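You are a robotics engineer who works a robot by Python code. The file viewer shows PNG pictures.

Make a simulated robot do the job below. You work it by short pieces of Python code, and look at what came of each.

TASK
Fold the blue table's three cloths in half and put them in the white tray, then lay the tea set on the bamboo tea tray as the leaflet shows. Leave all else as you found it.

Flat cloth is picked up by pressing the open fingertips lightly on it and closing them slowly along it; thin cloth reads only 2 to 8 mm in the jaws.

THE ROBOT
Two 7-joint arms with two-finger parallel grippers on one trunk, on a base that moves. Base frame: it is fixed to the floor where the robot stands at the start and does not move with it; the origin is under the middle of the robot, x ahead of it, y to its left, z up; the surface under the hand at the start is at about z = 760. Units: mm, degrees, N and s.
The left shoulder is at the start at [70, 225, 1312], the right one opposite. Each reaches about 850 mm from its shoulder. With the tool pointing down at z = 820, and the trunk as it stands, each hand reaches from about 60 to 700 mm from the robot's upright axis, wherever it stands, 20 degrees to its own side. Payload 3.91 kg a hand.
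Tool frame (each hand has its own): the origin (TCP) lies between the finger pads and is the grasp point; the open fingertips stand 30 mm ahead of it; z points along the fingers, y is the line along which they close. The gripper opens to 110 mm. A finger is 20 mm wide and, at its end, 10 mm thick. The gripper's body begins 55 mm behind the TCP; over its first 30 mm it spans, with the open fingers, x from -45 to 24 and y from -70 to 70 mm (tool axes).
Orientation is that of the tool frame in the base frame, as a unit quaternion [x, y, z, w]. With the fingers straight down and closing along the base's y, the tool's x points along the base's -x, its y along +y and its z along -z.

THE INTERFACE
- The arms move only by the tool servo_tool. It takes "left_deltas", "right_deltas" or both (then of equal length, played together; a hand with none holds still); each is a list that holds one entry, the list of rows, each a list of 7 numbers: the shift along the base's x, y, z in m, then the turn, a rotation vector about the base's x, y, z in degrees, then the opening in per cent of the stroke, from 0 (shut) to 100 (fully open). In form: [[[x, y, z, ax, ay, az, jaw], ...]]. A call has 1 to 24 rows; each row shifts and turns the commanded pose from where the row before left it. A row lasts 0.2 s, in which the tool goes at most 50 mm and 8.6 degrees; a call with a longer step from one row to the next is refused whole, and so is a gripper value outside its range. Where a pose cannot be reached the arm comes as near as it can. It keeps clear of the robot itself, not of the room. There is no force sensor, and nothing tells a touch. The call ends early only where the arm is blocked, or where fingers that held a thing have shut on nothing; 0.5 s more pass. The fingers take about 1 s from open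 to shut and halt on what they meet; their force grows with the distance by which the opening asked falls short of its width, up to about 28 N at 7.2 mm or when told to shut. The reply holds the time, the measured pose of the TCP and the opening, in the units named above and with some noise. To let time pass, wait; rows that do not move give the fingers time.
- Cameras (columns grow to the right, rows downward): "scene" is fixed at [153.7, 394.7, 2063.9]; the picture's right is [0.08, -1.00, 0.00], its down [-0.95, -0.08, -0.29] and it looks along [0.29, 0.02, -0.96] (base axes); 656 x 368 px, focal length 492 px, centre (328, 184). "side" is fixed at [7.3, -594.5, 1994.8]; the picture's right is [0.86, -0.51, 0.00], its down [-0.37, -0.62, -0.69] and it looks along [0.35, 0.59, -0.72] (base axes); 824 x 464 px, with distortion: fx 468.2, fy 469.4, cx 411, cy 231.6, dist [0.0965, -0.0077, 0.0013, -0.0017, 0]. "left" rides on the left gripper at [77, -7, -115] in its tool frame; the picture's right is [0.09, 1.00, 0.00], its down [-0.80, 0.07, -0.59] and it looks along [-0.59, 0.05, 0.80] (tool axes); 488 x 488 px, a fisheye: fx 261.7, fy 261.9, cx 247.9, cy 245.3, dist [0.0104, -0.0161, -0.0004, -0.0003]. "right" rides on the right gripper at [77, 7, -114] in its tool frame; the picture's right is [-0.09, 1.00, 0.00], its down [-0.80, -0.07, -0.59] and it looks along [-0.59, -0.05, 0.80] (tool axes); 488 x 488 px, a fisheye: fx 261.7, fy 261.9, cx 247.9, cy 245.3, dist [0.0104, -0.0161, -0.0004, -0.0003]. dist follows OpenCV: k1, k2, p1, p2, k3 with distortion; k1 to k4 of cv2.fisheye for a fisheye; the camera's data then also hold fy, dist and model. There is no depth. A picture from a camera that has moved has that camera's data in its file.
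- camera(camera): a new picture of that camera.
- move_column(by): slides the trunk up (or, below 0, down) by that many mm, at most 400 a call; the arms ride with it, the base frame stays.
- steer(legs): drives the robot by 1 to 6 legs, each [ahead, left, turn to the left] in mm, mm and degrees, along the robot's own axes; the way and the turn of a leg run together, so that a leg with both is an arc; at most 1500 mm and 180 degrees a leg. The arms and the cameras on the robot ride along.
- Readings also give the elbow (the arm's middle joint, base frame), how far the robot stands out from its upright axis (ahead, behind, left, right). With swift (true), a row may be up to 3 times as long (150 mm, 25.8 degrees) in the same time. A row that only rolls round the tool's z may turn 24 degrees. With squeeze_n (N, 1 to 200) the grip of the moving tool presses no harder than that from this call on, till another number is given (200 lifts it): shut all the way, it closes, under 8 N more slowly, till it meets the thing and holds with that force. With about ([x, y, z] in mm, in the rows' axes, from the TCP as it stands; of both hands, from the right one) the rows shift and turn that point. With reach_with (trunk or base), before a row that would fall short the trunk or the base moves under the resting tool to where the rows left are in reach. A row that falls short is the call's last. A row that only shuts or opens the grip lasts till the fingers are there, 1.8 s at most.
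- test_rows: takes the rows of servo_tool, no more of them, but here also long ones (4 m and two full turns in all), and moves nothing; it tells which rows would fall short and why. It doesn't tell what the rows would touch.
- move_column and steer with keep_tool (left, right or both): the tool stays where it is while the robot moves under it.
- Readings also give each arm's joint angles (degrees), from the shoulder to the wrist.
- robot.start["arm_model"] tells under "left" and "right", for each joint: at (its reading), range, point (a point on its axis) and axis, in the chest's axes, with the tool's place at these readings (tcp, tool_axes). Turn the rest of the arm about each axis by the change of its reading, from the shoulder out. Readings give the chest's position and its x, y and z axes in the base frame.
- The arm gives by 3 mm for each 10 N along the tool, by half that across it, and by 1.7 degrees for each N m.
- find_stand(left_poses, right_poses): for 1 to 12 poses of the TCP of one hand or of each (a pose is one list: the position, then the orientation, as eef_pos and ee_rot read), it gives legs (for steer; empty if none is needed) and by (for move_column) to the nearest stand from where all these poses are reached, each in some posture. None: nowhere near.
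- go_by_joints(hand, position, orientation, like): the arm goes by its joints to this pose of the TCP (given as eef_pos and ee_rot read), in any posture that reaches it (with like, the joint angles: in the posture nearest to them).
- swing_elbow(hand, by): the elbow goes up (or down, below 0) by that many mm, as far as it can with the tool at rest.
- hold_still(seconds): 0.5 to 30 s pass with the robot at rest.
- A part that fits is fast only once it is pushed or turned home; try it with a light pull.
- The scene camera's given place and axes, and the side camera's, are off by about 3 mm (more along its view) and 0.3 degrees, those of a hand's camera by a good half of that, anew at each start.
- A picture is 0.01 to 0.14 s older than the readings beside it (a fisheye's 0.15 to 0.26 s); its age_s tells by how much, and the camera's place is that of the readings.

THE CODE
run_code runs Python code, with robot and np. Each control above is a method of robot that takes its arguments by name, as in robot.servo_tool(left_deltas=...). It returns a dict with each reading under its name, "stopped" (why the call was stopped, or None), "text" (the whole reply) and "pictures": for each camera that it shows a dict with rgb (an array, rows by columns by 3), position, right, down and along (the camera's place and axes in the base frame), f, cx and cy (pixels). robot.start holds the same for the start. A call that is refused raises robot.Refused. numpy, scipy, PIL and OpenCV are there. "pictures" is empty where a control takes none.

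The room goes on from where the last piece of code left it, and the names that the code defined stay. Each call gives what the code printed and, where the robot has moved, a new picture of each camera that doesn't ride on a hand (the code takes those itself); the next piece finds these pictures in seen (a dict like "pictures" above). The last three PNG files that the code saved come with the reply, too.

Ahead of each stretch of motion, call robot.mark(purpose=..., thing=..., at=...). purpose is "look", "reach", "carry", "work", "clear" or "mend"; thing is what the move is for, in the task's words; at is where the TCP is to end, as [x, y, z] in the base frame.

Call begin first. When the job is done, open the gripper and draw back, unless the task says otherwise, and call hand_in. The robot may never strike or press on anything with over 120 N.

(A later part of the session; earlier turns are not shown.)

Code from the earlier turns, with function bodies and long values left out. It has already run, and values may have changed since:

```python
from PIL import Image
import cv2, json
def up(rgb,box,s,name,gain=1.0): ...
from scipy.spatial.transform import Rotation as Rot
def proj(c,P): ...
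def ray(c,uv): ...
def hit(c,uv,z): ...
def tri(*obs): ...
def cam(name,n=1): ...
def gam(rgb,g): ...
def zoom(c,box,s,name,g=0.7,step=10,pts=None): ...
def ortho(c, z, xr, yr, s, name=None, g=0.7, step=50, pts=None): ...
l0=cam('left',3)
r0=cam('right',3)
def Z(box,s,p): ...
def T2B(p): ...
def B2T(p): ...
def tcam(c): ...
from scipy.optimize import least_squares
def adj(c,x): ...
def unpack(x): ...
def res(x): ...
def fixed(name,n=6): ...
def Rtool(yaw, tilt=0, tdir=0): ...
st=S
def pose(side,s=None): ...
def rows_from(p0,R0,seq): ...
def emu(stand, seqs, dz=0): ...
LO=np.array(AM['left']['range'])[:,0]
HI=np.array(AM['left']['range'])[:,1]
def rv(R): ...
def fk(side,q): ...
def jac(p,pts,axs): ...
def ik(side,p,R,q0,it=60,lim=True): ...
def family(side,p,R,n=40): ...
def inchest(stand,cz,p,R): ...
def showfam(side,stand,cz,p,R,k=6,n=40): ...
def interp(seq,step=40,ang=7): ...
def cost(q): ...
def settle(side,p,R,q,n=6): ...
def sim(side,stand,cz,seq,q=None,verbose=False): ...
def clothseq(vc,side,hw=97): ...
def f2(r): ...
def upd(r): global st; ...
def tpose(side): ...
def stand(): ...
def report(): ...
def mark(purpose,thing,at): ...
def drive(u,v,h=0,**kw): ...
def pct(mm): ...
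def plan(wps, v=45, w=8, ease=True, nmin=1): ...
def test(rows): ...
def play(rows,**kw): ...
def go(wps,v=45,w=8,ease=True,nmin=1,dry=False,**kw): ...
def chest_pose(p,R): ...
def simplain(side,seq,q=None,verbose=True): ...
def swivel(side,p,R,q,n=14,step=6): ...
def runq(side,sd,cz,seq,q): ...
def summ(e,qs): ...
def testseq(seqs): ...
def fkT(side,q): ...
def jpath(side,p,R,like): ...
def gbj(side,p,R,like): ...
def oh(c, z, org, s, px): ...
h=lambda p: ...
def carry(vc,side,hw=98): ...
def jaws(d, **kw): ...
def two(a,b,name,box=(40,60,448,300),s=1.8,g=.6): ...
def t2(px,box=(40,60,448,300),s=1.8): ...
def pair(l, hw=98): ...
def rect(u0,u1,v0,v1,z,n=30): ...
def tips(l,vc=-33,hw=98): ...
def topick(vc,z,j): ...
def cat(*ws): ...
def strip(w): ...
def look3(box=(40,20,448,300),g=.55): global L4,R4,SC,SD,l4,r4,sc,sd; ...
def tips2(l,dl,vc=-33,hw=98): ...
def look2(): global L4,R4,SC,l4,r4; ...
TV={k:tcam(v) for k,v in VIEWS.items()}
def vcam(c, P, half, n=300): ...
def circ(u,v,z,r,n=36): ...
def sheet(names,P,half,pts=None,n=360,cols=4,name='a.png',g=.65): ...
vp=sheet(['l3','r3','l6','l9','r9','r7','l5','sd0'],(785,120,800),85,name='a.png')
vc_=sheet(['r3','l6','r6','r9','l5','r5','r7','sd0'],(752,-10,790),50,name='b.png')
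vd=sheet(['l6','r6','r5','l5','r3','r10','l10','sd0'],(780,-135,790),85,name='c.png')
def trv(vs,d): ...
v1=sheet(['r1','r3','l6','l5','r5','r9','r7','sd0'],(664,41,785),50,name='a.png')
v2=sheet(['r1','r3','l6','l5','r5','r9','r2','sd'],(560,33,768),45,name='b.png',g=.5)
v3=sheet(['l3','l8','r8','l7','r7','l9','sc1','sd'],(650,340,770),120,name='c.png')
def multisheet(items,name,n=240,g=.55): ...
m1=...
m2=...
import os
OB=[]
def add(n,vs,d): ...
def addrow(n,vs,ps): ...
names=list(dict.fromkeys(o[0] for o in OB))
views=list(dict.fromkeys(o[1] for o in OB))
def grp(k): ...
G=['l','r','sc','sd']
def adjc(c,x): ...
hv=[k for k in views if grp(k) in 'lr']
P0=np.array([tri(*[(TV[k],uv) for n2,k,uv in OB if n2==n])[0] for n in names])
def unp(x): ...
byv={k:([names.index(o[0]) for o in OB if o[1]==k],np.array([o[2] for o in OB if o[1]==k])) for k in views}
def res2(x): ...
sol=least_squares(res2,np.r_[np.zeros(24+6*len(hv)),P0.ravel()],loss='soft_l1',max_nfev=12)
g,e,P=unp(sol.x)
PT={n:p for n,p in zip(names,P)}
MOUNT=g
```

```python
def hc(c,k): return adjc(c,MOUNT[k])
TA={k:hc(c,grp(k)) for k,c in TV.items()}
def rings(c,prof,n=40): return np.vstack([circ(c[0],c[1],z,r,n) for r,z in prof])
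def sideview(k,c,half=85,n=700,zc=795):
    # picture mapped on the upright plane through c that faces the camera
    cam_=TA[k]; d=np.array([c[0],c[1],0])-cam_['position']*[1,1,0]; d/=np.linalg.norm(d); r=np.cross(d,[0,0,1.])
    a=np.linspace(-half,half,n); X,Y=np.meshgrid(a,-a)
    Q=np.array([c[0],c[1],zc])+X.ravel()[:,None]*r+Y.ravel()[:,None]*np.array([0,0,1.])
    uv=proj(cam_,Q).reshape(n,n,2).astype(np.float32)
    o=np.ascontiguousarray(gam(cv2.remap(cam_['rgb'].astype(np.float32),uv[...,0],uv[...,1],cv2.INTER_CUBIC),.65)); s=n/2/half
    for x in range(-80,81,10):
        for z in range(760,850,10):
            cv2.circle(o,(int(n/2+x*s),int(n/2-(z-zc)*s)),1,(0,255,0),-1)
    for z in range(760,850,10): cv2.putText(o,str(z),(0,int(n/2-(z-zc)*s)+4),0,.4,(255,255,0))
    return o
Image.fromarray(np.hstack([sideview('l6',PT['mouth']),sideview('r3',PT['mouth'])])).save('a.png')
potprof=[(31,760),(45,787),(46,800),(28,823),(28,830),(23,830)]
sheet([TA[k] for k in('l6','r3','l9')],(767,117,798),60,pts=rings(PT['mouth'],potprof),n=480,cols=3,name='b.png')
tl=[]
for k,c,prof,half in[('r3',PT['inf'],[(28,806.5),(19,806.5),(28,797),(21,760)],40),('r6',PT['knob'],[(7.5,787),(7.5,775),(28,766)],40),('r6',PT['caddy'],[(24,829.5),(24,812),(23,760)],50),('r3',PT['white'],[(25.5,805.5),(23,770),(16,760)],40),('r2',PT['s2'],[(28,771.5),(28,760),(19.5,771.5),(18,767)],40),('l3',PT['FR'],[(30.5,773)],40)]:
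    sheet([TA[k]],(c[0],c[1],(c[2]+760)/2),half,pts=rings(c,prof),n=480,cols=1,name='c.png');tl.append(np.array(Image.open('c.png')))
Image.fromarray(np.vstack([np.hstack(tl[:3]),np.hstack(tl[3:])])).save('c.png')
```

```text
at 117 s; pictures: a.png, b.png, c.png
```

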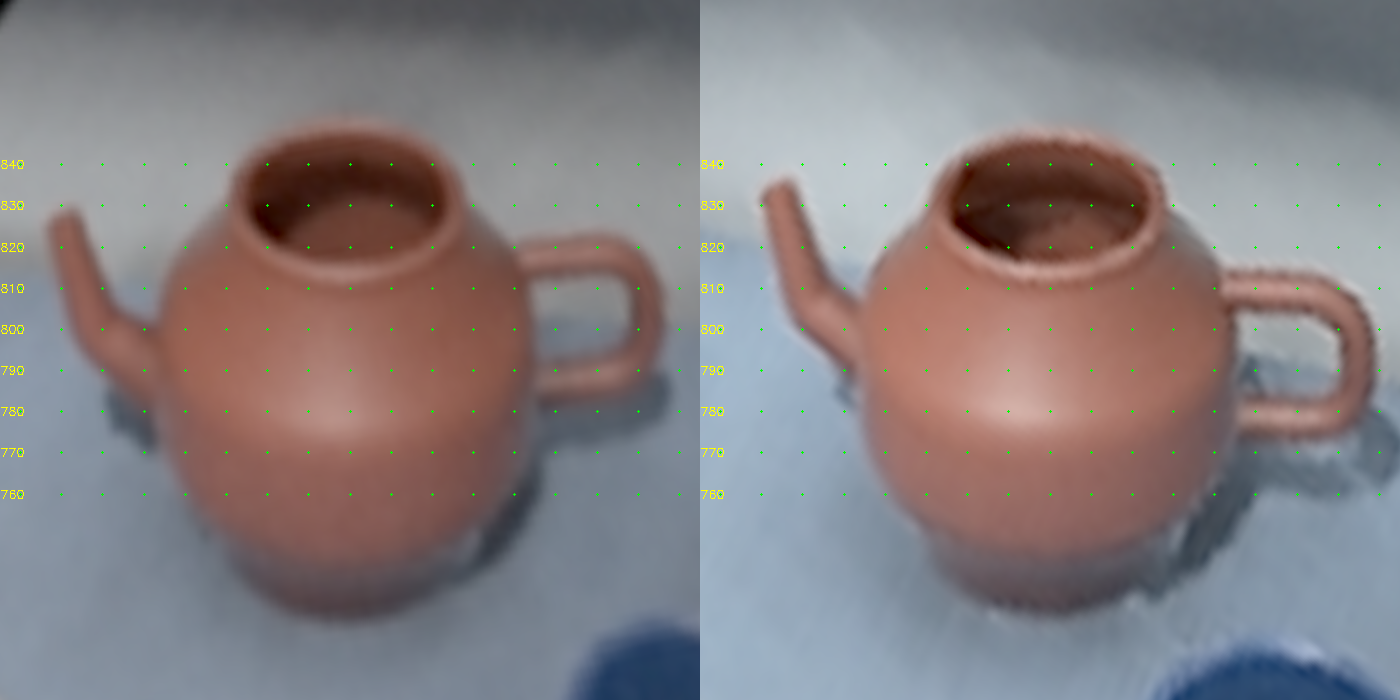

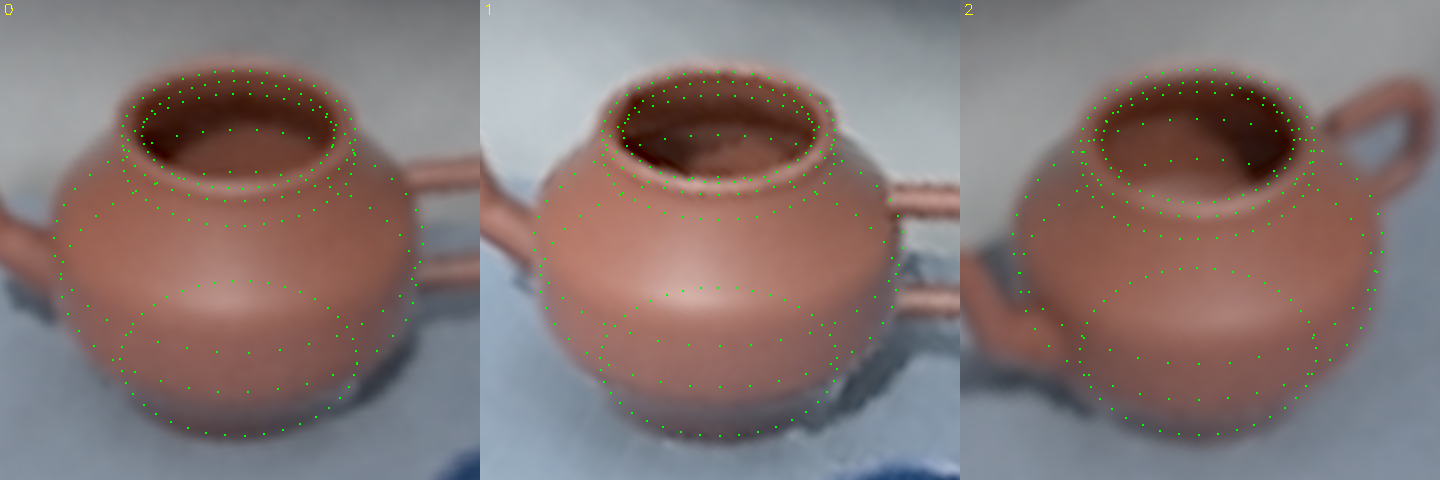

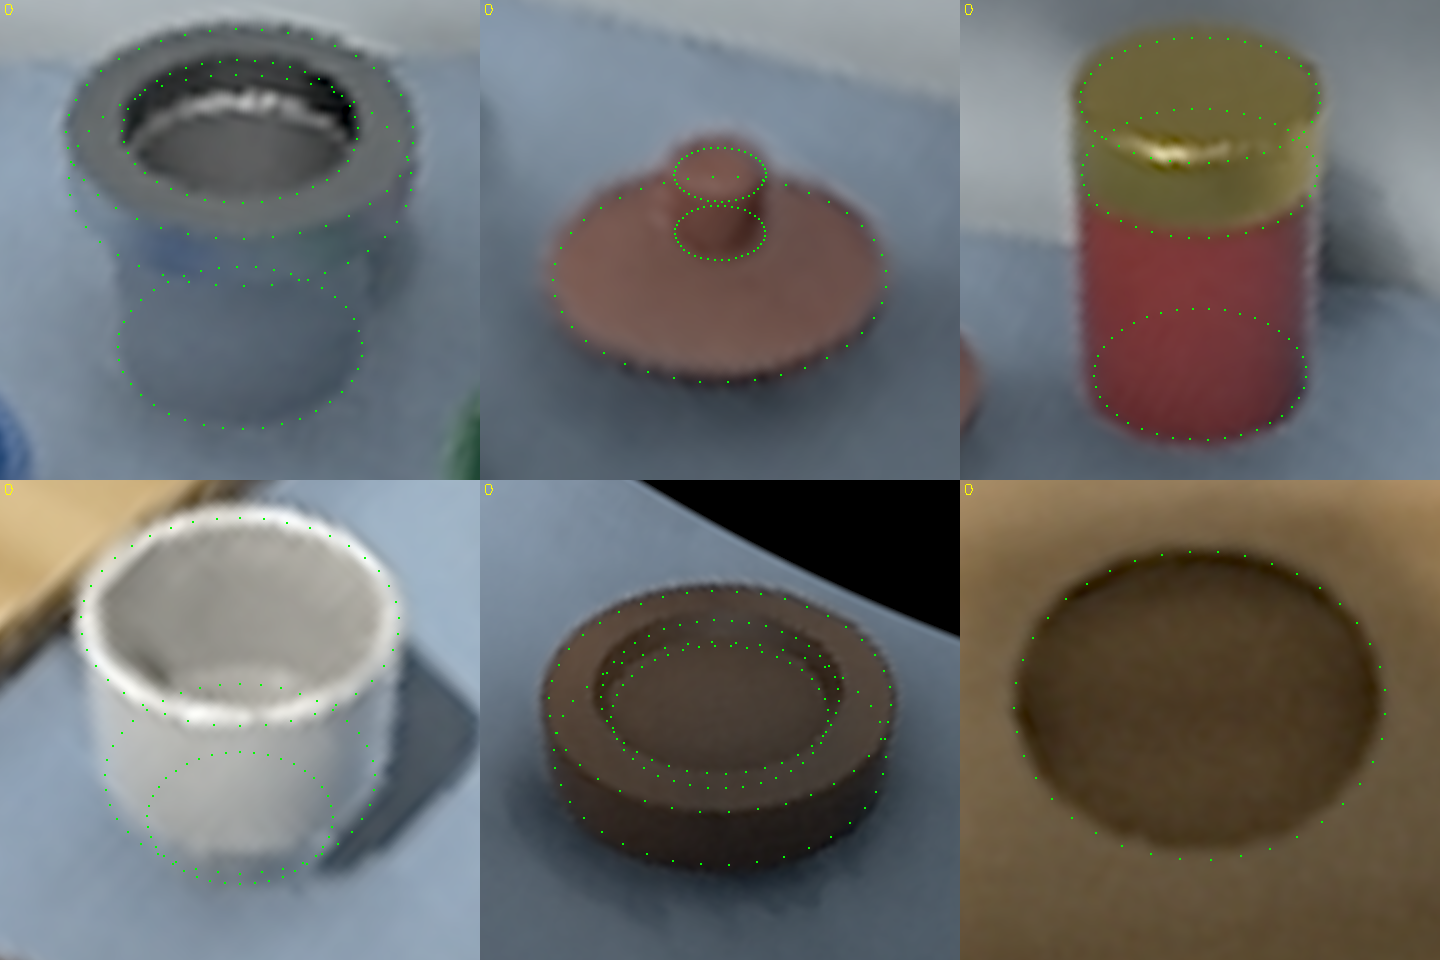

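```python
def RG(tdir,tilt): return Rtool(tdir+180,tilt,tdir)   # camera on the robot's side
def tcp_at(c,z,R,back): return np.array([c[0],c[1],z])-R[:,2]*(30-back)  # finger centre line crosses the thing's axis at z, 'back' mm from the tip
TZ=760.; RZ=769.5
#        name: pick centre, grip z, back, tilt, tdir pick, place centre, base z at place, tdir place
JOB={'caddy':(PT['caddy'],800,16,35,-20,PT['cadR'],RZ,35),
 'pot':(PT['mouth'],802,13,35,52,PT['potR'],RZ,39),
 'inf':(PT['inf'],803,4,28,-5,PT['potR'],RZ+70.5-37,45),
 'lid':(PT['knob'],782,5,25,-15,PT['potR'],RZ+70.5+9.5-5.5,45),
 's4':(PT['s4'],766,0,0,-25,PT['BL'],RZ,35),'s3':(PT['s3'],766,0,0,-20,PT['BR'],RZ,25),
 's2':(PT['s2'],766,0,0,-5,PT['FL'],RZ,45),'s1':(PT['s1'],766,0,0,10,PT['FR'],RZ,30),
 'white':(PT['white'],792,10,25,10,PT['BL'],RZ+7.5,35),'yellow':(PT['yellow'],792,10,25,-30,PT['BR'],RZ+7.5,25),
 'green':(PT['green'],792,10,25,-20,PT['FL'],RZ+7.5,45),'blue':(PT['blue'],792,10,25,-5,PT['FR'],RZ+7.5,30)}
def poses(n):
    c,z,b,t,a0,d,zb,a1=JOB[n]; R0,R1=RG(a0,t),RG(a1,t)
    return tcp_at(c,z,R0,b),R0,tcp_at(d,z-TZ+zb,R1,b),R1
def armT(side,q,sd,cz):
    p,R,pts,axs=fk(side,q); Rr=Rot.from_euler('z',sd[2],degrees=True).as_matrix()
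    return (pts+[3,2,0])@Rr.T+[sd[0],sd[1],cz]
def shelfclear(pts):
    P=np.vstack([pts[3]+(pts[4]-pts[3])*a for a in np.linspace(0,1,8)]+[pts[5],pts[6]]); r=np.r_[[48]*7,55,55,45]
    d=np.hypot(np.maximum(621-P[:,0],0),np.maximum(np.maximum(1108-P[:,2],P[:,2]-1160),0))-r
    return min(d.min(),(835-P[:,0]-r).min())
def evalstand(sd,cz,verbose=False):
    Q=[];Cc=[];E=[]
    for n in JOB:
        p0,R0,p1,R1=poses(n)
        for p,R in((p0,R0),(p1,R1)):
            q,e=settle('right',*inchest(sd,cz,p+[0,0,20],R),np.array([25,10,-20,70,0,-60,0.]),12); c=shelfclear(armT('right',q,sd,cz))
            Q.append(q);Cc.append(c);E.append(e)
            if verbose: print(n,q.round(),round(e,1),round(c))
    Q=np.array(Q); print(sd,cz,'err',round(max(E),1),'min',Q.min(0).round(),'max',Q.max(0).round(),'clear',round(min(Cc)))
for sd in[(150,300,15),(150,300,0),(200,300,10),(120,290,20)]:
    for cz in(1230,1290): evalstand(sd,cz)
```

```text
(150, 300, 15) 1230 err 0.2 min [ -17.  -13.  -52.   71.  -65. -107.  -20.] max [ 30.  46.  78. 123.  23. -20.  40.] clear 15
(150, 300, 15) 1290 err 0.2 min [-23.  -8. -56.  61. -70. -97. -26.] max [ 31.  26.  56. 115.  25. -41.  43.] clear 20
(150, 300, 0) 1230 err 0.2 min [  -7.  -21.  -60.   45.  -64. -106.  -17.] max [ 41.  21.  44. 114.  16. -55.  36.] clear 20
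(150, 300, 0) 1290 err 0.2 min [-16. -21. -64.  31. -63. -96. -13.] max [ 44.  26.  33. 106.  17. -41.  44.] clear 14
(200, 300, 10) 1230 err 0.2 min [ -22.  -23.  -63.   76.  -81. -107.  -26.] max [ 35.  18.  82. 127.  27. -61.  41.] clear 20
(200, 300, 10) 1290 err 0.2 min [-28. -10. -67.  68. -71. -97. -27.] max [ 28.  27.  52. 118.  26. -43.  43.] clear 20
(120, 290, 20) 1230 err 0.2 min [ -15.  -11.  -45.   68.  -56. -107.  -39.] max [ 34.  19.  80. 122.  23. -62.  38.] clear 20
(120, 290, 20) 1290 err 0.2 min [-23.  -5. -50.  56. -68. -97. -24.] max [ 32.  25.  59. 113.  25. -38.  44.] clear 20
at 117 s; pictures: none, as the robot has not moved
```

```python
def tip1(u,v,z,t,j,yaw=-90): return ((u-30*np.sin(np.radians(t)),v,z+30*np.cos(np.radians(t))),Rtool(yaw,t),j)
wp={'right':[tip1(655,-95,1205,43,10),tip1(696,-64,1176,40,0),tip1(692,-62,1151,40,0),tip1(678,-62,1148,40,0),tip1(655,-70,1185,41,0),tip1(590,-90,1200,44,20)],
    'left':[((540,150,1205),Rtool(90,44),30),((505,225,1175),Rtool(90,41),30),((480,275,1150),Rtool(90,38),30),((465,305,1135),Rtool(90,36),30),((450,335,1120),Rtool(90,34),30),((440,355,1110),Rtool(90,33),30)]}
mark('work','red cloth',(660,-62,1171))
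print(go(wp,v=[40,35,20,14,25,30])); report()
look2(); zoom(fixed('side'),(380,70,600,260),5,'c.png',g=.55)
```

```text
True
left [ 439.9  353.7 1110.1] z [ 0.55   0.009 -0.835] x [-0.003  1.     0.009] open 29.4 q [-12.8, -10.4, 3.2, 135.5, 73.6, -84.6, -173.6] elbow [  73.  232. 1138.]
right [ 568.8  -90.1 1222.1] z [ 0.696  0.003 -0.718] x [ 0.004 -1.     0.   ] open 20.0 q [7.8, 8.0, -11.1, 127.4, -23.4, -90.1, -53.1] elbow [ 179. -203. 1138.]
stand [50.8 60.   0.3] chest [  52.2   59.5 1430.2] t 124.3
at 124 s; pictures: scene, side, a.png, b.png, c.png
```

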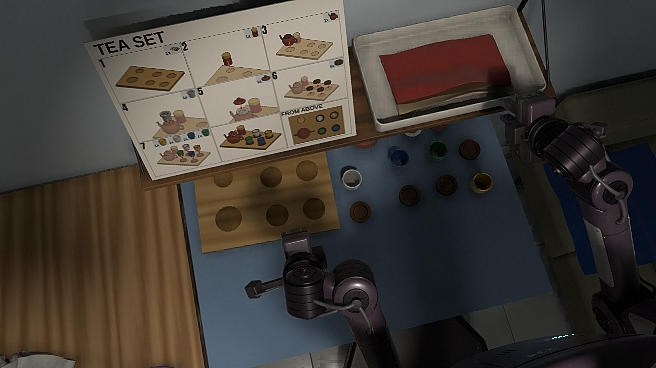

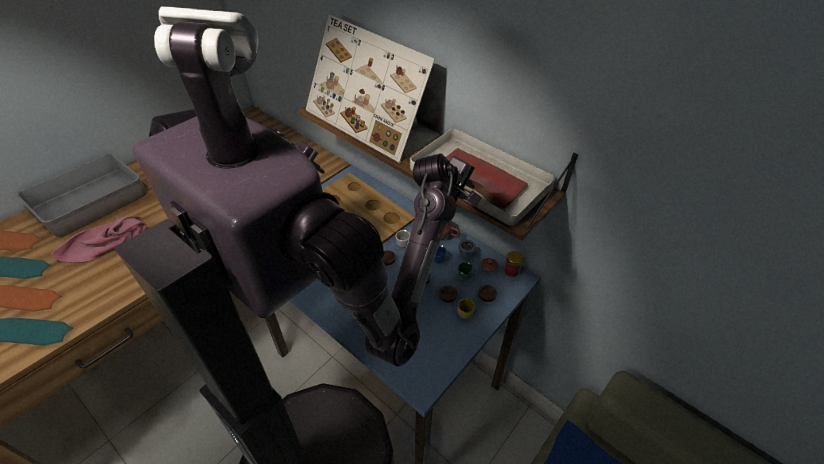

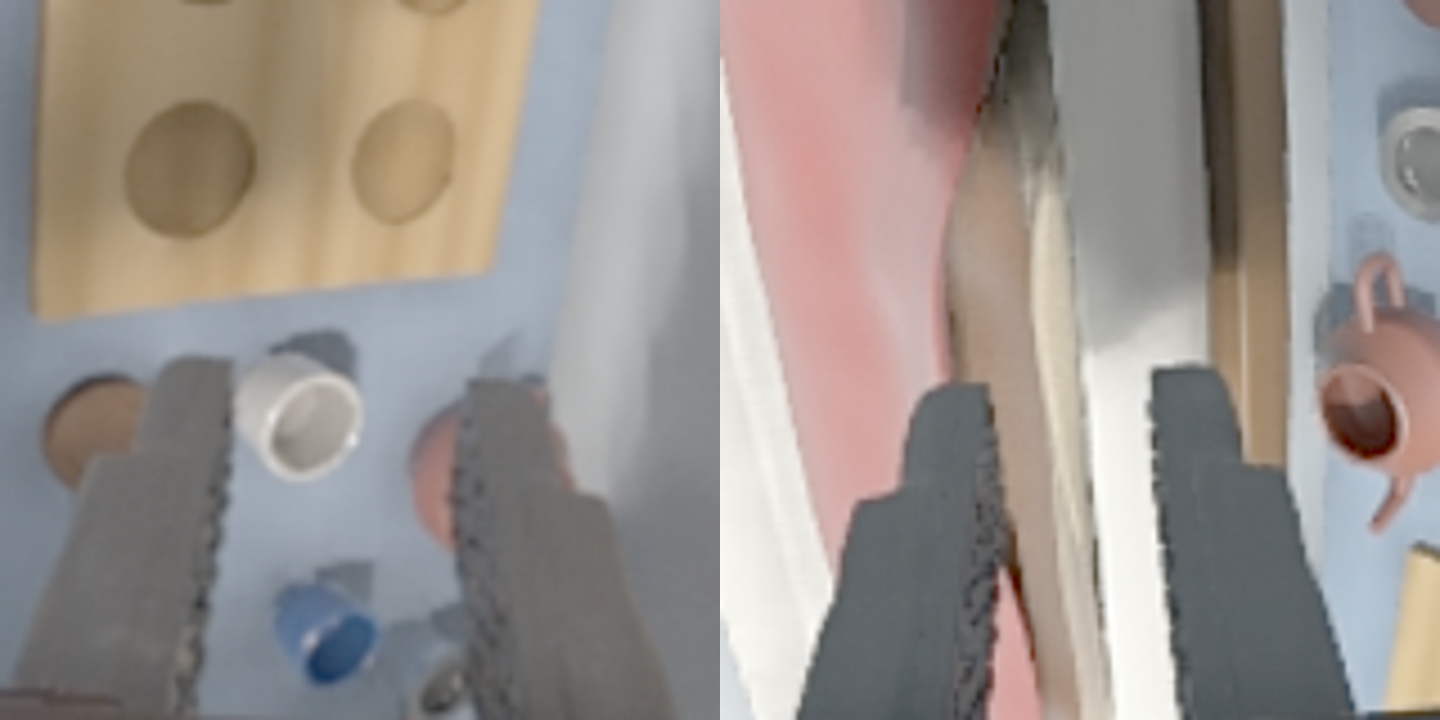

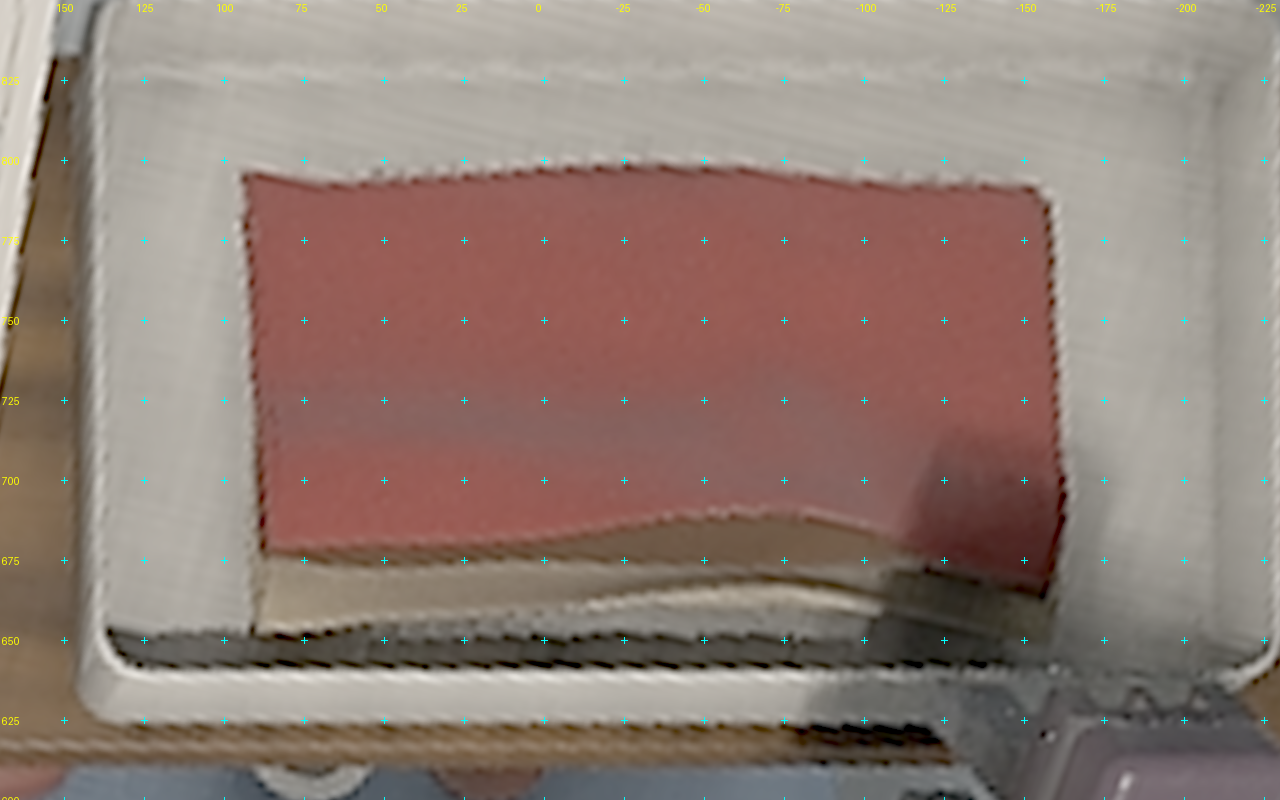

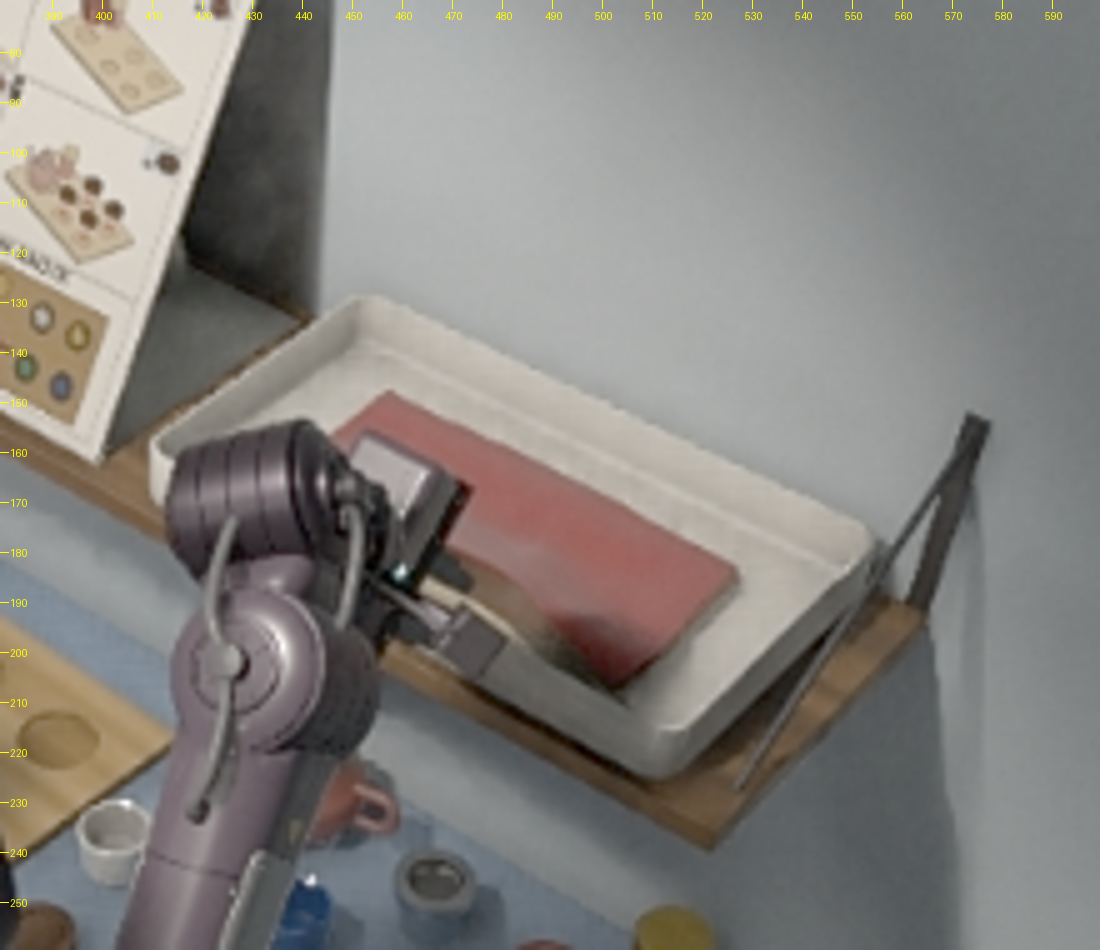

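```python
SD2=(120,290,20); CZ2=1305
pre=[((500,-170,1150),Rtool(-110,42,-10),50),((420,-250,1070),Rtool(-165,38,-22),66),((375,-290,1035),RG(-35,35),66)]
rows,seqs=plan({'right':pre}); print(test(rows))
q=simplain('right',[(p,R) for p,R,j in seqs['right']])
def up(p,d): return p+np.array([0,0,d])
def simq(seq,q,sd=SD2,cz=CZ2,verbose=False):
    qs=[];cl_=[];es=[]
    for p,R in interp(seq,30,6):
        q,e=ik('right',*inchest(sd,cz,p,R),q); qs.append(q); es.append(e); cl_.append(shelfclear(armT('right',q,sd,cz)))
        if verbose: print(np.round(p),q.round(),round(cl_[-1]))
    qs=np.array(qs); bad=(np.abs(qs[:,6])<35)&(qs[:,5]<-88)
    print('  err %.0f clear %.0f'%(max(es),min(cl_)),'min',qs.min(0).round().astype(int),'max',qs.max(0).round().astype(int),'end',q.round().astype(int),'CAM' if bad.any() else '')
    return q
pp,RR,_,_=fk('right',q); Rr=Rot.from_euler('z',20,degrees=True).as_matrix(); cur=(Rr@(pp+[3,2,0])+[120,290,CZ2],Rr@RR); print(cur[0].round())
for n in('s4','s3','s2','s1'): JOB[n]=JOB[n][:1]+(766.3,0,10)+JOB[n][4:]
for n in JOB:
    p0,R0,p1,R1=poses(n); print(n)
    q=simq([cur,(up(p0,45),R0),(p0,R0)],q)
    q=simq([(p0,R0),(up(p0,45),R0),(up(p1,30),R1),(p1,R1)],q); cur=(up(p1,45),R1)
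```

```text
every row is in reach
[ 555. -106. 1208.] [  4.  11. -11. 129. -22. -89. -50.] 0.0 [ 110. -283. -293.]
[ 530. -136. 1181.] [ -4.  17.  -8. 133. -20. -85. -44.] 0.0 [  68. -313. -289.]
[ 508. -162. 1158.] [-11.  23.  -7. 135. -16. -81. -37.] 0.0 [  34. -342. -276.]
[ 491. -179. 1141.] [-17.  29.  -6. 136. -12. -78. -30.] 0.0 [  11. -369. -260.]
[ 477. -194. 1126.] [-22.  33.  -6. 137.  -7. -75. -23.] 0.0 [  -7. -389. -243.]
[ 464. -208. 1113.] [-26.  35.  -5. 137.  -2. -72. -17.] 0.0 [ -23. -400. -229.]
[ 452. -219. 1101.] [-30.  36.  -4. 137.   3. -70. -13.] 0.0 [ -39. -403. -221.]
[ 441. -230. 1090.] [-34.  35.  -3. 137.   6. -68. -10.] 0.0 [ -54. -398. -217.]
[ 432. -239. 1080.] [-37.  32.  -2. 137.   9. -67.  -6.] 0.0 [ -68. -388. -216.]
[ 422. -248. 1072.] [-39.  30.  -1. 136.  12. -65.  -4.] 0.0 [ -80. -376. -217.]
[ 414. -256. 1065.] [-40.  27.  -0. 136.  15. -64.  -1.] 0.0 [ -91. -364. -217.]
[ 405. -264. 1058.] [-42.  24.   1. 136.  17. -63.   2.] 0.0 [-100. -351. -218.]
[ 397. -271. 1051.] [-43.  21.   1. 135.  19. -63.   5.] 0.0 [-108. -336. -220.]
[ 390. -277. 1045.] [-43.  18.   2. 135.  22. -62.   8.] 0.0 [-114. -322. -222.]
[ 384. -283. 1040.] [-44.  15.   2. 134.  24. -61.  11.] 0.0 [-117. -308. -224.]
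[ 378. -288. 1037.] [-43.  13.   2. 134.  27. -61.  14.] 0.0 [-119. -296. -226.]
[ 375. -290. 1035.] [-43.  12.   2. 134.  29. -61.  15.] 0.2 [-119. -290. -228.]
[545.  75. 911.]
caddy
  err 0 clear 25 min [-43  -1   2  62 -20 -62  15] max [  8  22  43 134  29 -46  22] end [  8  22  40  62 -16 -46  15] 
  err 0 clear 38 min [ -1  -8 -28  53 -20 -59  12] max [ 28  22  42  93   4 -46  17] end [ 28  -8 -28  53   3 -47  12] 
pot
  err 0 clear 31 min [ 10  -7 -28  62 -73 -58  -7] max [ 26  15  36  84   3 -49  12] end [ 14  15  34  64 -63 -49  -7] 
  err 0 clear 35 min [ -1  -4 -40  64 -73 -60  -7] max [ 16  15  37  95  14 -49   8] end [ 11  -4 -39  76  13 -54   8] 
inf
  err 0 clear 14 min [ -9  -3 -40  84 -17 -70   2] max [ 12   6  40 106  15 -61   8] end [  2   3  38  88 -15 -63   2] 
  err 0 clear 7 min [ -7  -4 -35  82 -17 -74   2] max [ 15   5  40 107  -1 -63  12] end [ 14  -3 -35  82  -1 -68  12] 
lid
  err 0 clear 6 min [ -6  -4 -34  73 -13 -76   1] max [ 15  10  45 107  -1 -62  12] end [  9  10  44  73 -11 -62   1] 
  err 0 clear -0 min [ -5  -6 -34  73 -13 -80   1] max [ 17  10  45 107  -3 -62  13] end [ 16  -5 -34  83  -3 -74  13] 
s4
  err 0 clear 6 min [-10  -9 -32  77  -5 -87  -9] max [ 17   9  56 114  -2 -78  13] end [  7   9  56  77  -2 -78  -9] 
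  err 0 clear 25 min [  0  -4 -12  64  -4 -87  -9] max [ 22   9  56  97  -2 -76   2] end [ 22  -4 -12  64  -4 -76   2] 
s3
  err 0 clear 16 min [-12 -11 -12  72  -4 -88 -12] max [ 21   1  52 111   0 -80   4] end [ -6 -11  52 101  -1 -80 -12] 
  err 0 clear 29 min [-10 -11  -3  78  -3 -87 -12] max [ 11   0  52 109   0 -80   1] end [ 11   0  -3  78  -2 -80   1] 
s2
  err 0 clear 16 min [-16 -13  -3  85  -3 -88  -8] max [ 11   0  33 116  -1 -78   1] end [-16 -13  33 108  -2 -78  -8] 
  err 0 clear 46 min [-20 -13 -21  86  -6 -86  -8] max [  5   2  33 116  -2 -78   3] end [  5  -2 -21  86  -6 -81   1] 
s1
  err 0 clear 34 min [-23  -2 -20  93  -6 -88   1] max [  5   3   3 117   2 -77   6] end [-23   0   3 110   2 -77   5] CAM
  err 0 clear 53 min [-23   0 -11  98  -3 -86   4] max [ -7   3   3 117   2 -77   6] end [ -7   2 -11  98  -3 -81   4] 
white
  err 0 clear 41 min [-17   1 -11 105  -3 -88   4] max [ -7   3   6 112   0 -64   5] end [-16   1   5 105   0 -64   5] CAM
  err 0 clear 24 min [-17  -2 -13  79  -3 -72   1] max [ 11   3   6 112   1 -64   5] end [ 11  -2 -13  79  -3 -66   1] 
yellow
  err 0 clear 9 min [-21 -19 -12  86 -25 -74   1] max [ 11   3  73 118   0 -64   5] end [ -6 -13  69 103 -20 -64   1] 
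  err 0 clear 24 min [-18 -18  -3  91 -25 -72   1] max [  1   1  73 116  -2 -64   3] end [  1   1  -3  91  -3 -67   1] 
green
  err 0 clear 9 min [ -9  -5  -3  96  -7 -74   2] max [  2   0  45 107  -3 -65   2] end [ -5  -3  44  96  -6 -65   2] 
  err 0 clear 34 min [-18  -8 -19  96  -8 -72  -3] max [ -4   2  45 114  -2 -65   2] end [ -5   0 -19  97  -3 -67  -3] 
blue
  err 0 clear 36 min [-16  -7 -19 101  -6 -75  -3] max [ -5   1  31 113  -2 -64  -1] end [-10  -6  30 101  -5 -64  -1] 
  err 0 clear 36 min [-19  -7 -12 101  -6 -71  -1] max [-10   4  31 114   3 -64   0] end [-17   3 -11 108   2 -66   0]
at 124 s; pictures: scene, side
```

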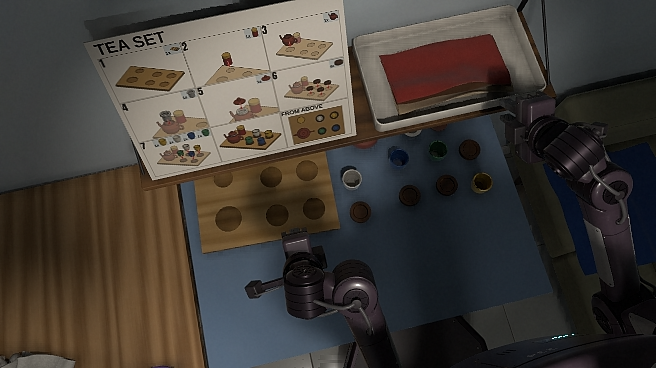

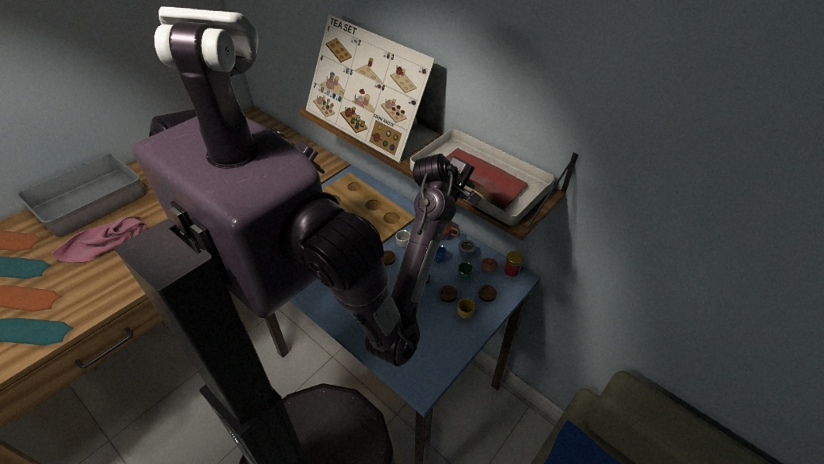

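```python
mark('reach','tea caddy',(775,-163,825))
pre=[((505,-165,1150),Rtool(-110,42,-10),50),((435,-245,1075),Rtool(-165,38,-22),66),((395,-290,1040),RG(-33,35),66)]
print(go({'right':pre}))
upd(robot.move_column(by=-125))
drive(125,295,16); report()
ra=hc(tcam(cam('right',3)),'r'); zoom(ra,(0,0,488,300),2.5,'a.png',step=20)
```

```text
True
STOPPED the arm was blocked (arm near the robot's body); the commanded pose is now the measured one 
 t: 128.9
left_eef_pos: [309.3, 471.9, 1100.9]
left_ee_rot: [0.563, 0.775, 0.234, 0.166]
left_opening: 29.4
left_joint angles: [-12.4, -10.4, 3.3, 135.1, 73.9, -84.5, -173.8]
left_elbow: [-1.0, 243.0, 1129.0]
right_eef_pos: [465.1, -154.0, 1030.9]
right_ee_rot: [0.122, 0.946, -0.038, 0.298]
right_opening: 65.5
right_joint angles: [-38.8, 6.0, 5.6, 132.7, 23.7, -62.5, 10.2]
right_elbow: [12.0, -205.0, 1177.0]
trunk travel left (down, up): [-917.0, 23.0]
robot x, y, heading: [29.8, 72.9, 18.3]
stands out: [430.0, 260.0, 400.0, 400.0]
chest position: [29.5, 71.8, 1421.7]
chest axes: [[0.9506, 0.3104, -0.0011], [-0.3104, 0.9506, 0.0002], [0.0011, 0.0001, 1.0]]
stopped: the arm was blocked (arm near the robot's body); the commanded pose is now the measured one
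left [ 420.5  681.7 1100.6] z [ 0.527  0.157 -0.835] x [-0.275  0.962  0.007] open 29.4 q [-12.5, -10.7, 3.5, 135.2, 73.3, -84.5, -173.6] elbow [ 103.  462. 1129.]
right [ 553.2   50.1 1030.8] z [ 0.548 -0.166 -0.82 ] x [-0.784  0.239 -0.572] open 65.5 q [-38.8, 6.1, 5.5, 132.7, 23.8, -62.6, 10.2] elbow [  98.   14. 1177.]
stand [122.9 290.8  16.2] chest [ 126.6  292.2 1421.5] t 131.3
at 131 s; pictures: scene, side, a.png
```

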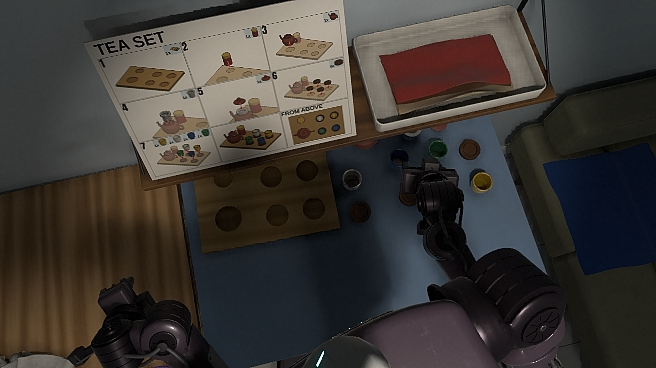

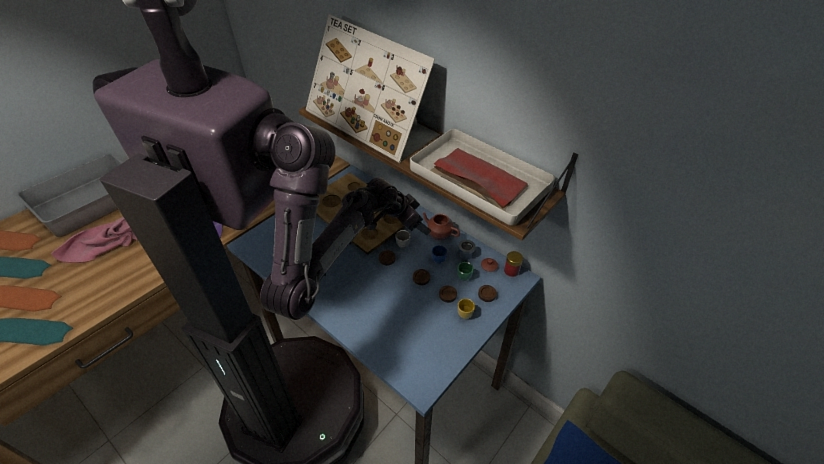

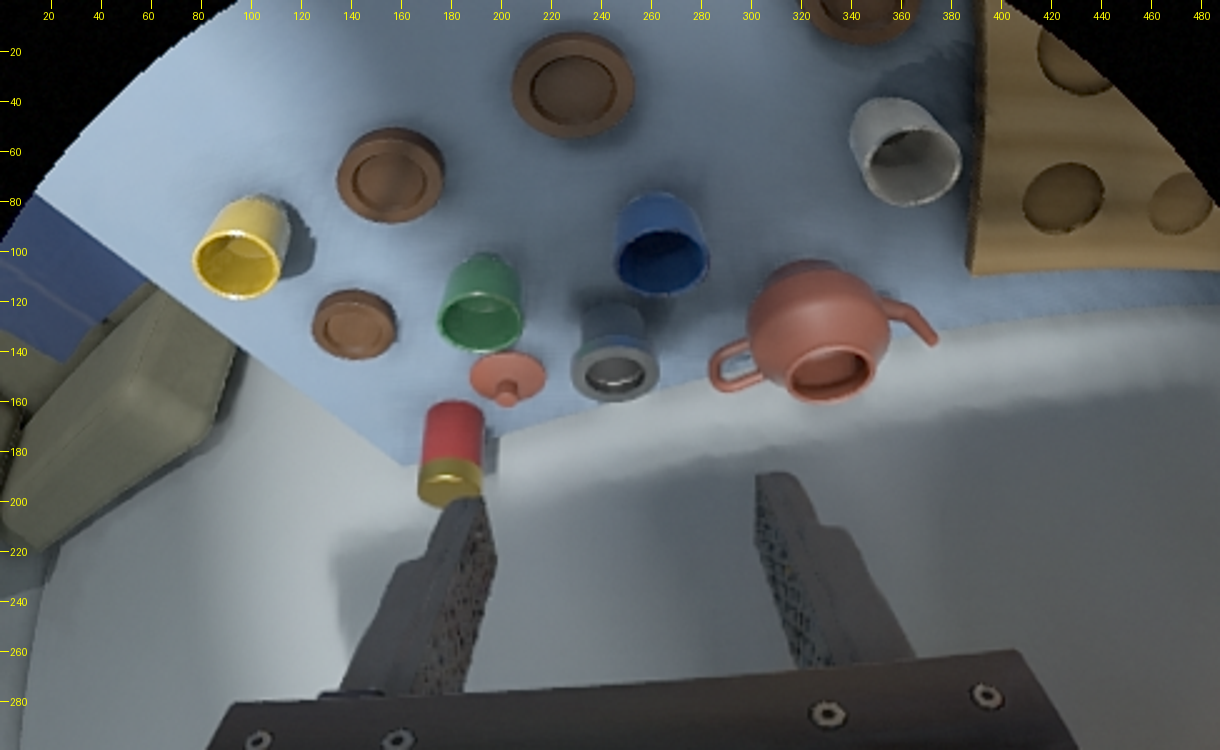

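```python
pl,Rl=tpose('left')
for q in swivel('left',*chest_pose(pl,Rl),np.array(st['left_joint angles']).clip(LO+2,HI-2),n=25,step=10): print(q.round(),fk('left',q)[2][3].round())
```

```text
[ -16.  -22.   12.  137.   37.  -82. -151.] [   8.  115. -274.]
[ -15.  -20.   10.  136.   45.  -83. -157.] [  11.  124. -278.]
[ -14.  -18.    9.  136.   53.  -83. -162.] [  15.  134. -282.]
[ -13.  -16.    7.  135.   61.  -84. -167.] [  20.  145. -286.]
[ -12.  -13.    5.  135.   69.  -84. -172.] [  25.  158. -290.]
at 131 s; pictures: none, as the robot has not moved
```

```python
for tgt in [((400,690,1085),Rtool(130,33,40),None),((410,690,1085),Rtool(125,35,50),None)]:
    rows,seqs=plan({'left':[tgt]}); print(test(rows)); simplain('left',[(p,R) for p,R,j in seqs['left']])
```

```text
left hand would fall short: row 3, 4, 5 (row 3: the arm would meet the robot's body; short by 7.0 mm and 6.0 degrees; another posture of the arm reaches the last pose; with reach_with the robot looks for a place from which the rows are in reach)
[ 418.  683. 1099.] [ -12.  -12.    4.  135.   73.  -82. -172.] 0.0 [  24.  162. -291.]
[ 413.  685. 1095.] [ -13.  -12.    2.  135.   76.  -78. -169.] 0.0 [  20.  160. -289.]
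[ 408.  687. 1091.] [ -14.  -13.    1.  135.   79.  -73. -166.] 0.0 [  18.  158. -289.]
[ 403.  689. 1087.] [ -14.  -13.   -0.  134.   82.  -69. -163.] 0.0 [  18.  153. -288.]
[ 400.  690. 1085.] [ -14.  -14.   -1.  134.   83.  -67. -162.] 0.2 [  19.  150. -287.]
every row is in reach
[ 419.  683. 1098.] [ -13.  -10.    2.  134.   75.  -81. -171.] 0.0 [  22.  170. -292.]
[ 415.  686. 1093.] [ -14.   -4.   -5.  134.   83.  -74. -166.] 0.0 [  17.  199. -295.]
[ 412.  689. 1088.] [ -12.  -17.   -2.  132.   83.  -61. -172.] 0.0 [  30.  135. -284.]
[ 410.  690. 1085.] [ -12.  -17.   -3.  132.   83.  -56. -169.] 0.0 [  29.  132. -283.]
at 131 s; pictures: scene, side
```

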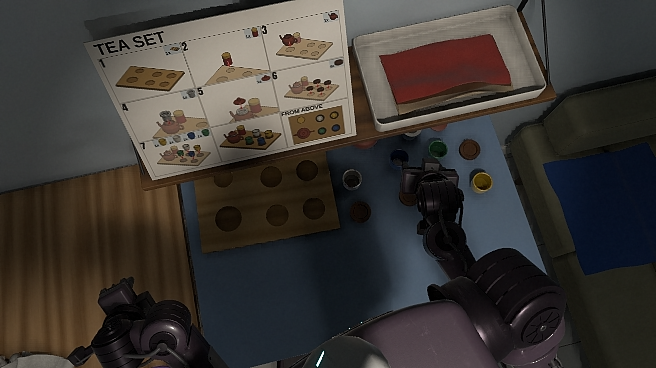

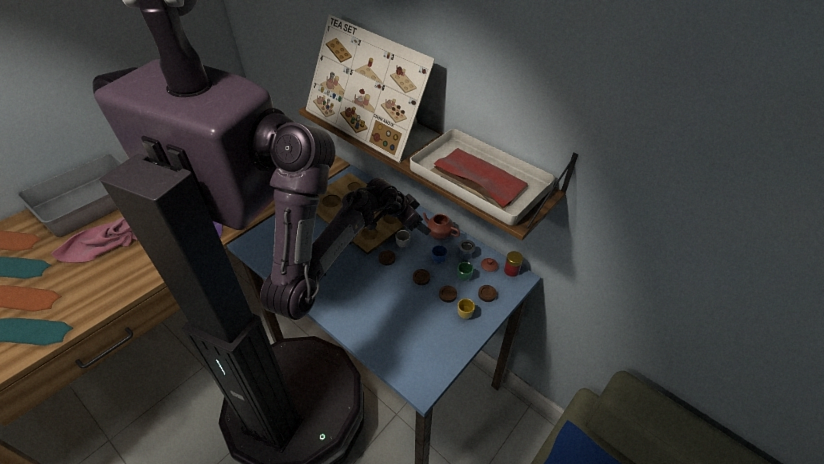

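```python
qpark=np.array([-20,10,3,130,35,-82,-140.])
pk,Rk,_=fkT('left',qpark); print(pk.round(),Rk.round(2))
jpath('left',pk,Rk,qpark)
```

```text
[ 420.  731. 1082.] [[-0.05  0.93  0.37]
 [ 0.93 -0.09  0.35]
 [ 0.36  0.36 -0.86]]
[ -20.   10.    3.  130.   35.  -82. -140.] 0.06481433991057324
[ 419.  679. 1102.] [ 0.53  0.16 -0.83] j5 [ 328.  574. 1262.] elb [ 102.  460. 1130.]
[ 418.  689. 1100.] [ 0.5   0.19 -0.84] j5 [ 326.  578. 1255.] elb [  93.  472. 1128.]
[ 418.  697. 1099.] [ 0.48  0.21 -0.85] j5 [ 323.  583. 1249.] elb [  85.  483. 1128.]
[ 418.  705. 1097.] [ 0.46  0.24 -0.85] j5 [ 321.  587. 1243.] elb [  76.  495. 1128.]
[ 419.  712. 1094.] [ 0.44  0.26 -0.86] j5 [ 318.  592. 1237.] elb [  68.  506. 1129.]
[ 419.  718. 1092.] [ 0.42  0.29 -0.86] j5 [ 315.  597. 1232.] elb [  60.  518. 1130.]
[ 420.  723. 1089.] [ 0.4   0.31 -0.86] j5 [ 311.  602. 1226.] elb [  51.  530. 1132.]
[ 420.  727. 1086.] [ 0.39  0.33 -0.86] j5 [ 308.  607. 1221.] elb [  44.  541. 1135.]
[ 420.  731. 1082.] [ 0.37  0.35 -0.86] j5 [ 305.  612. 1216.] elb [  36.  553. 1138.]
at 131 s; pictures: none, as the robot has not moved
```

```python
mark('mend','left arm',pk)
gbj('left',pk,Rk,qpark)
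mark('reach','tea caddy',(775,-163,825))
r=upd(robot.move_column(by=-116)); report()
ra=hc(tcam(cam('right',3)),'r')
allp=np.vstack([rings(PT['caddy'],[(24.7,830.5),(24,760)]),rings(PT['mouth'],[(28.5,831),(46,803)]),rings(PT['inf'],[(28.5,807)]),rings(PT['knob'],[(8,788),(28.5,768)])]+[rings(PT[k],[(26,806)]) for k in('green','blue','white','yellow')]+[rings(PT[k],[(28,772)]) for k in('s1','s2','s3','s4')]+[rings(PT[k],[(30,773)]) for k in('FL','FR','BL','BR')])
zoom(ra,(0,0,488,280),2.9,'a.png',step=20,pts=allp)
```

```text
left [420.  731.2 966.4] z [ 0.37   0.355 -0.859] x [-0.051  0.931  0.363] open 29.4 q [-21.1, 10.7, 3.3, 130.8, 31.4, -81.9, -135.9] elbow [  31.  557. 1024.]
right [552.6  49.7 915.5] z [ 0.55  -0.165 -0.819] x [-0.783  0.239 -0.574] open 65.5 q [-38.7, 6.1, 5.5, 132.7, 24.0, -62.6, 10.2] elbow [  98.   14. 1061.]
stand [122.8 290.7  16.2] chest [ 125.6  291.5 1305.9] t 134.9
at 135 s; pictures: scene, side, a.png
```

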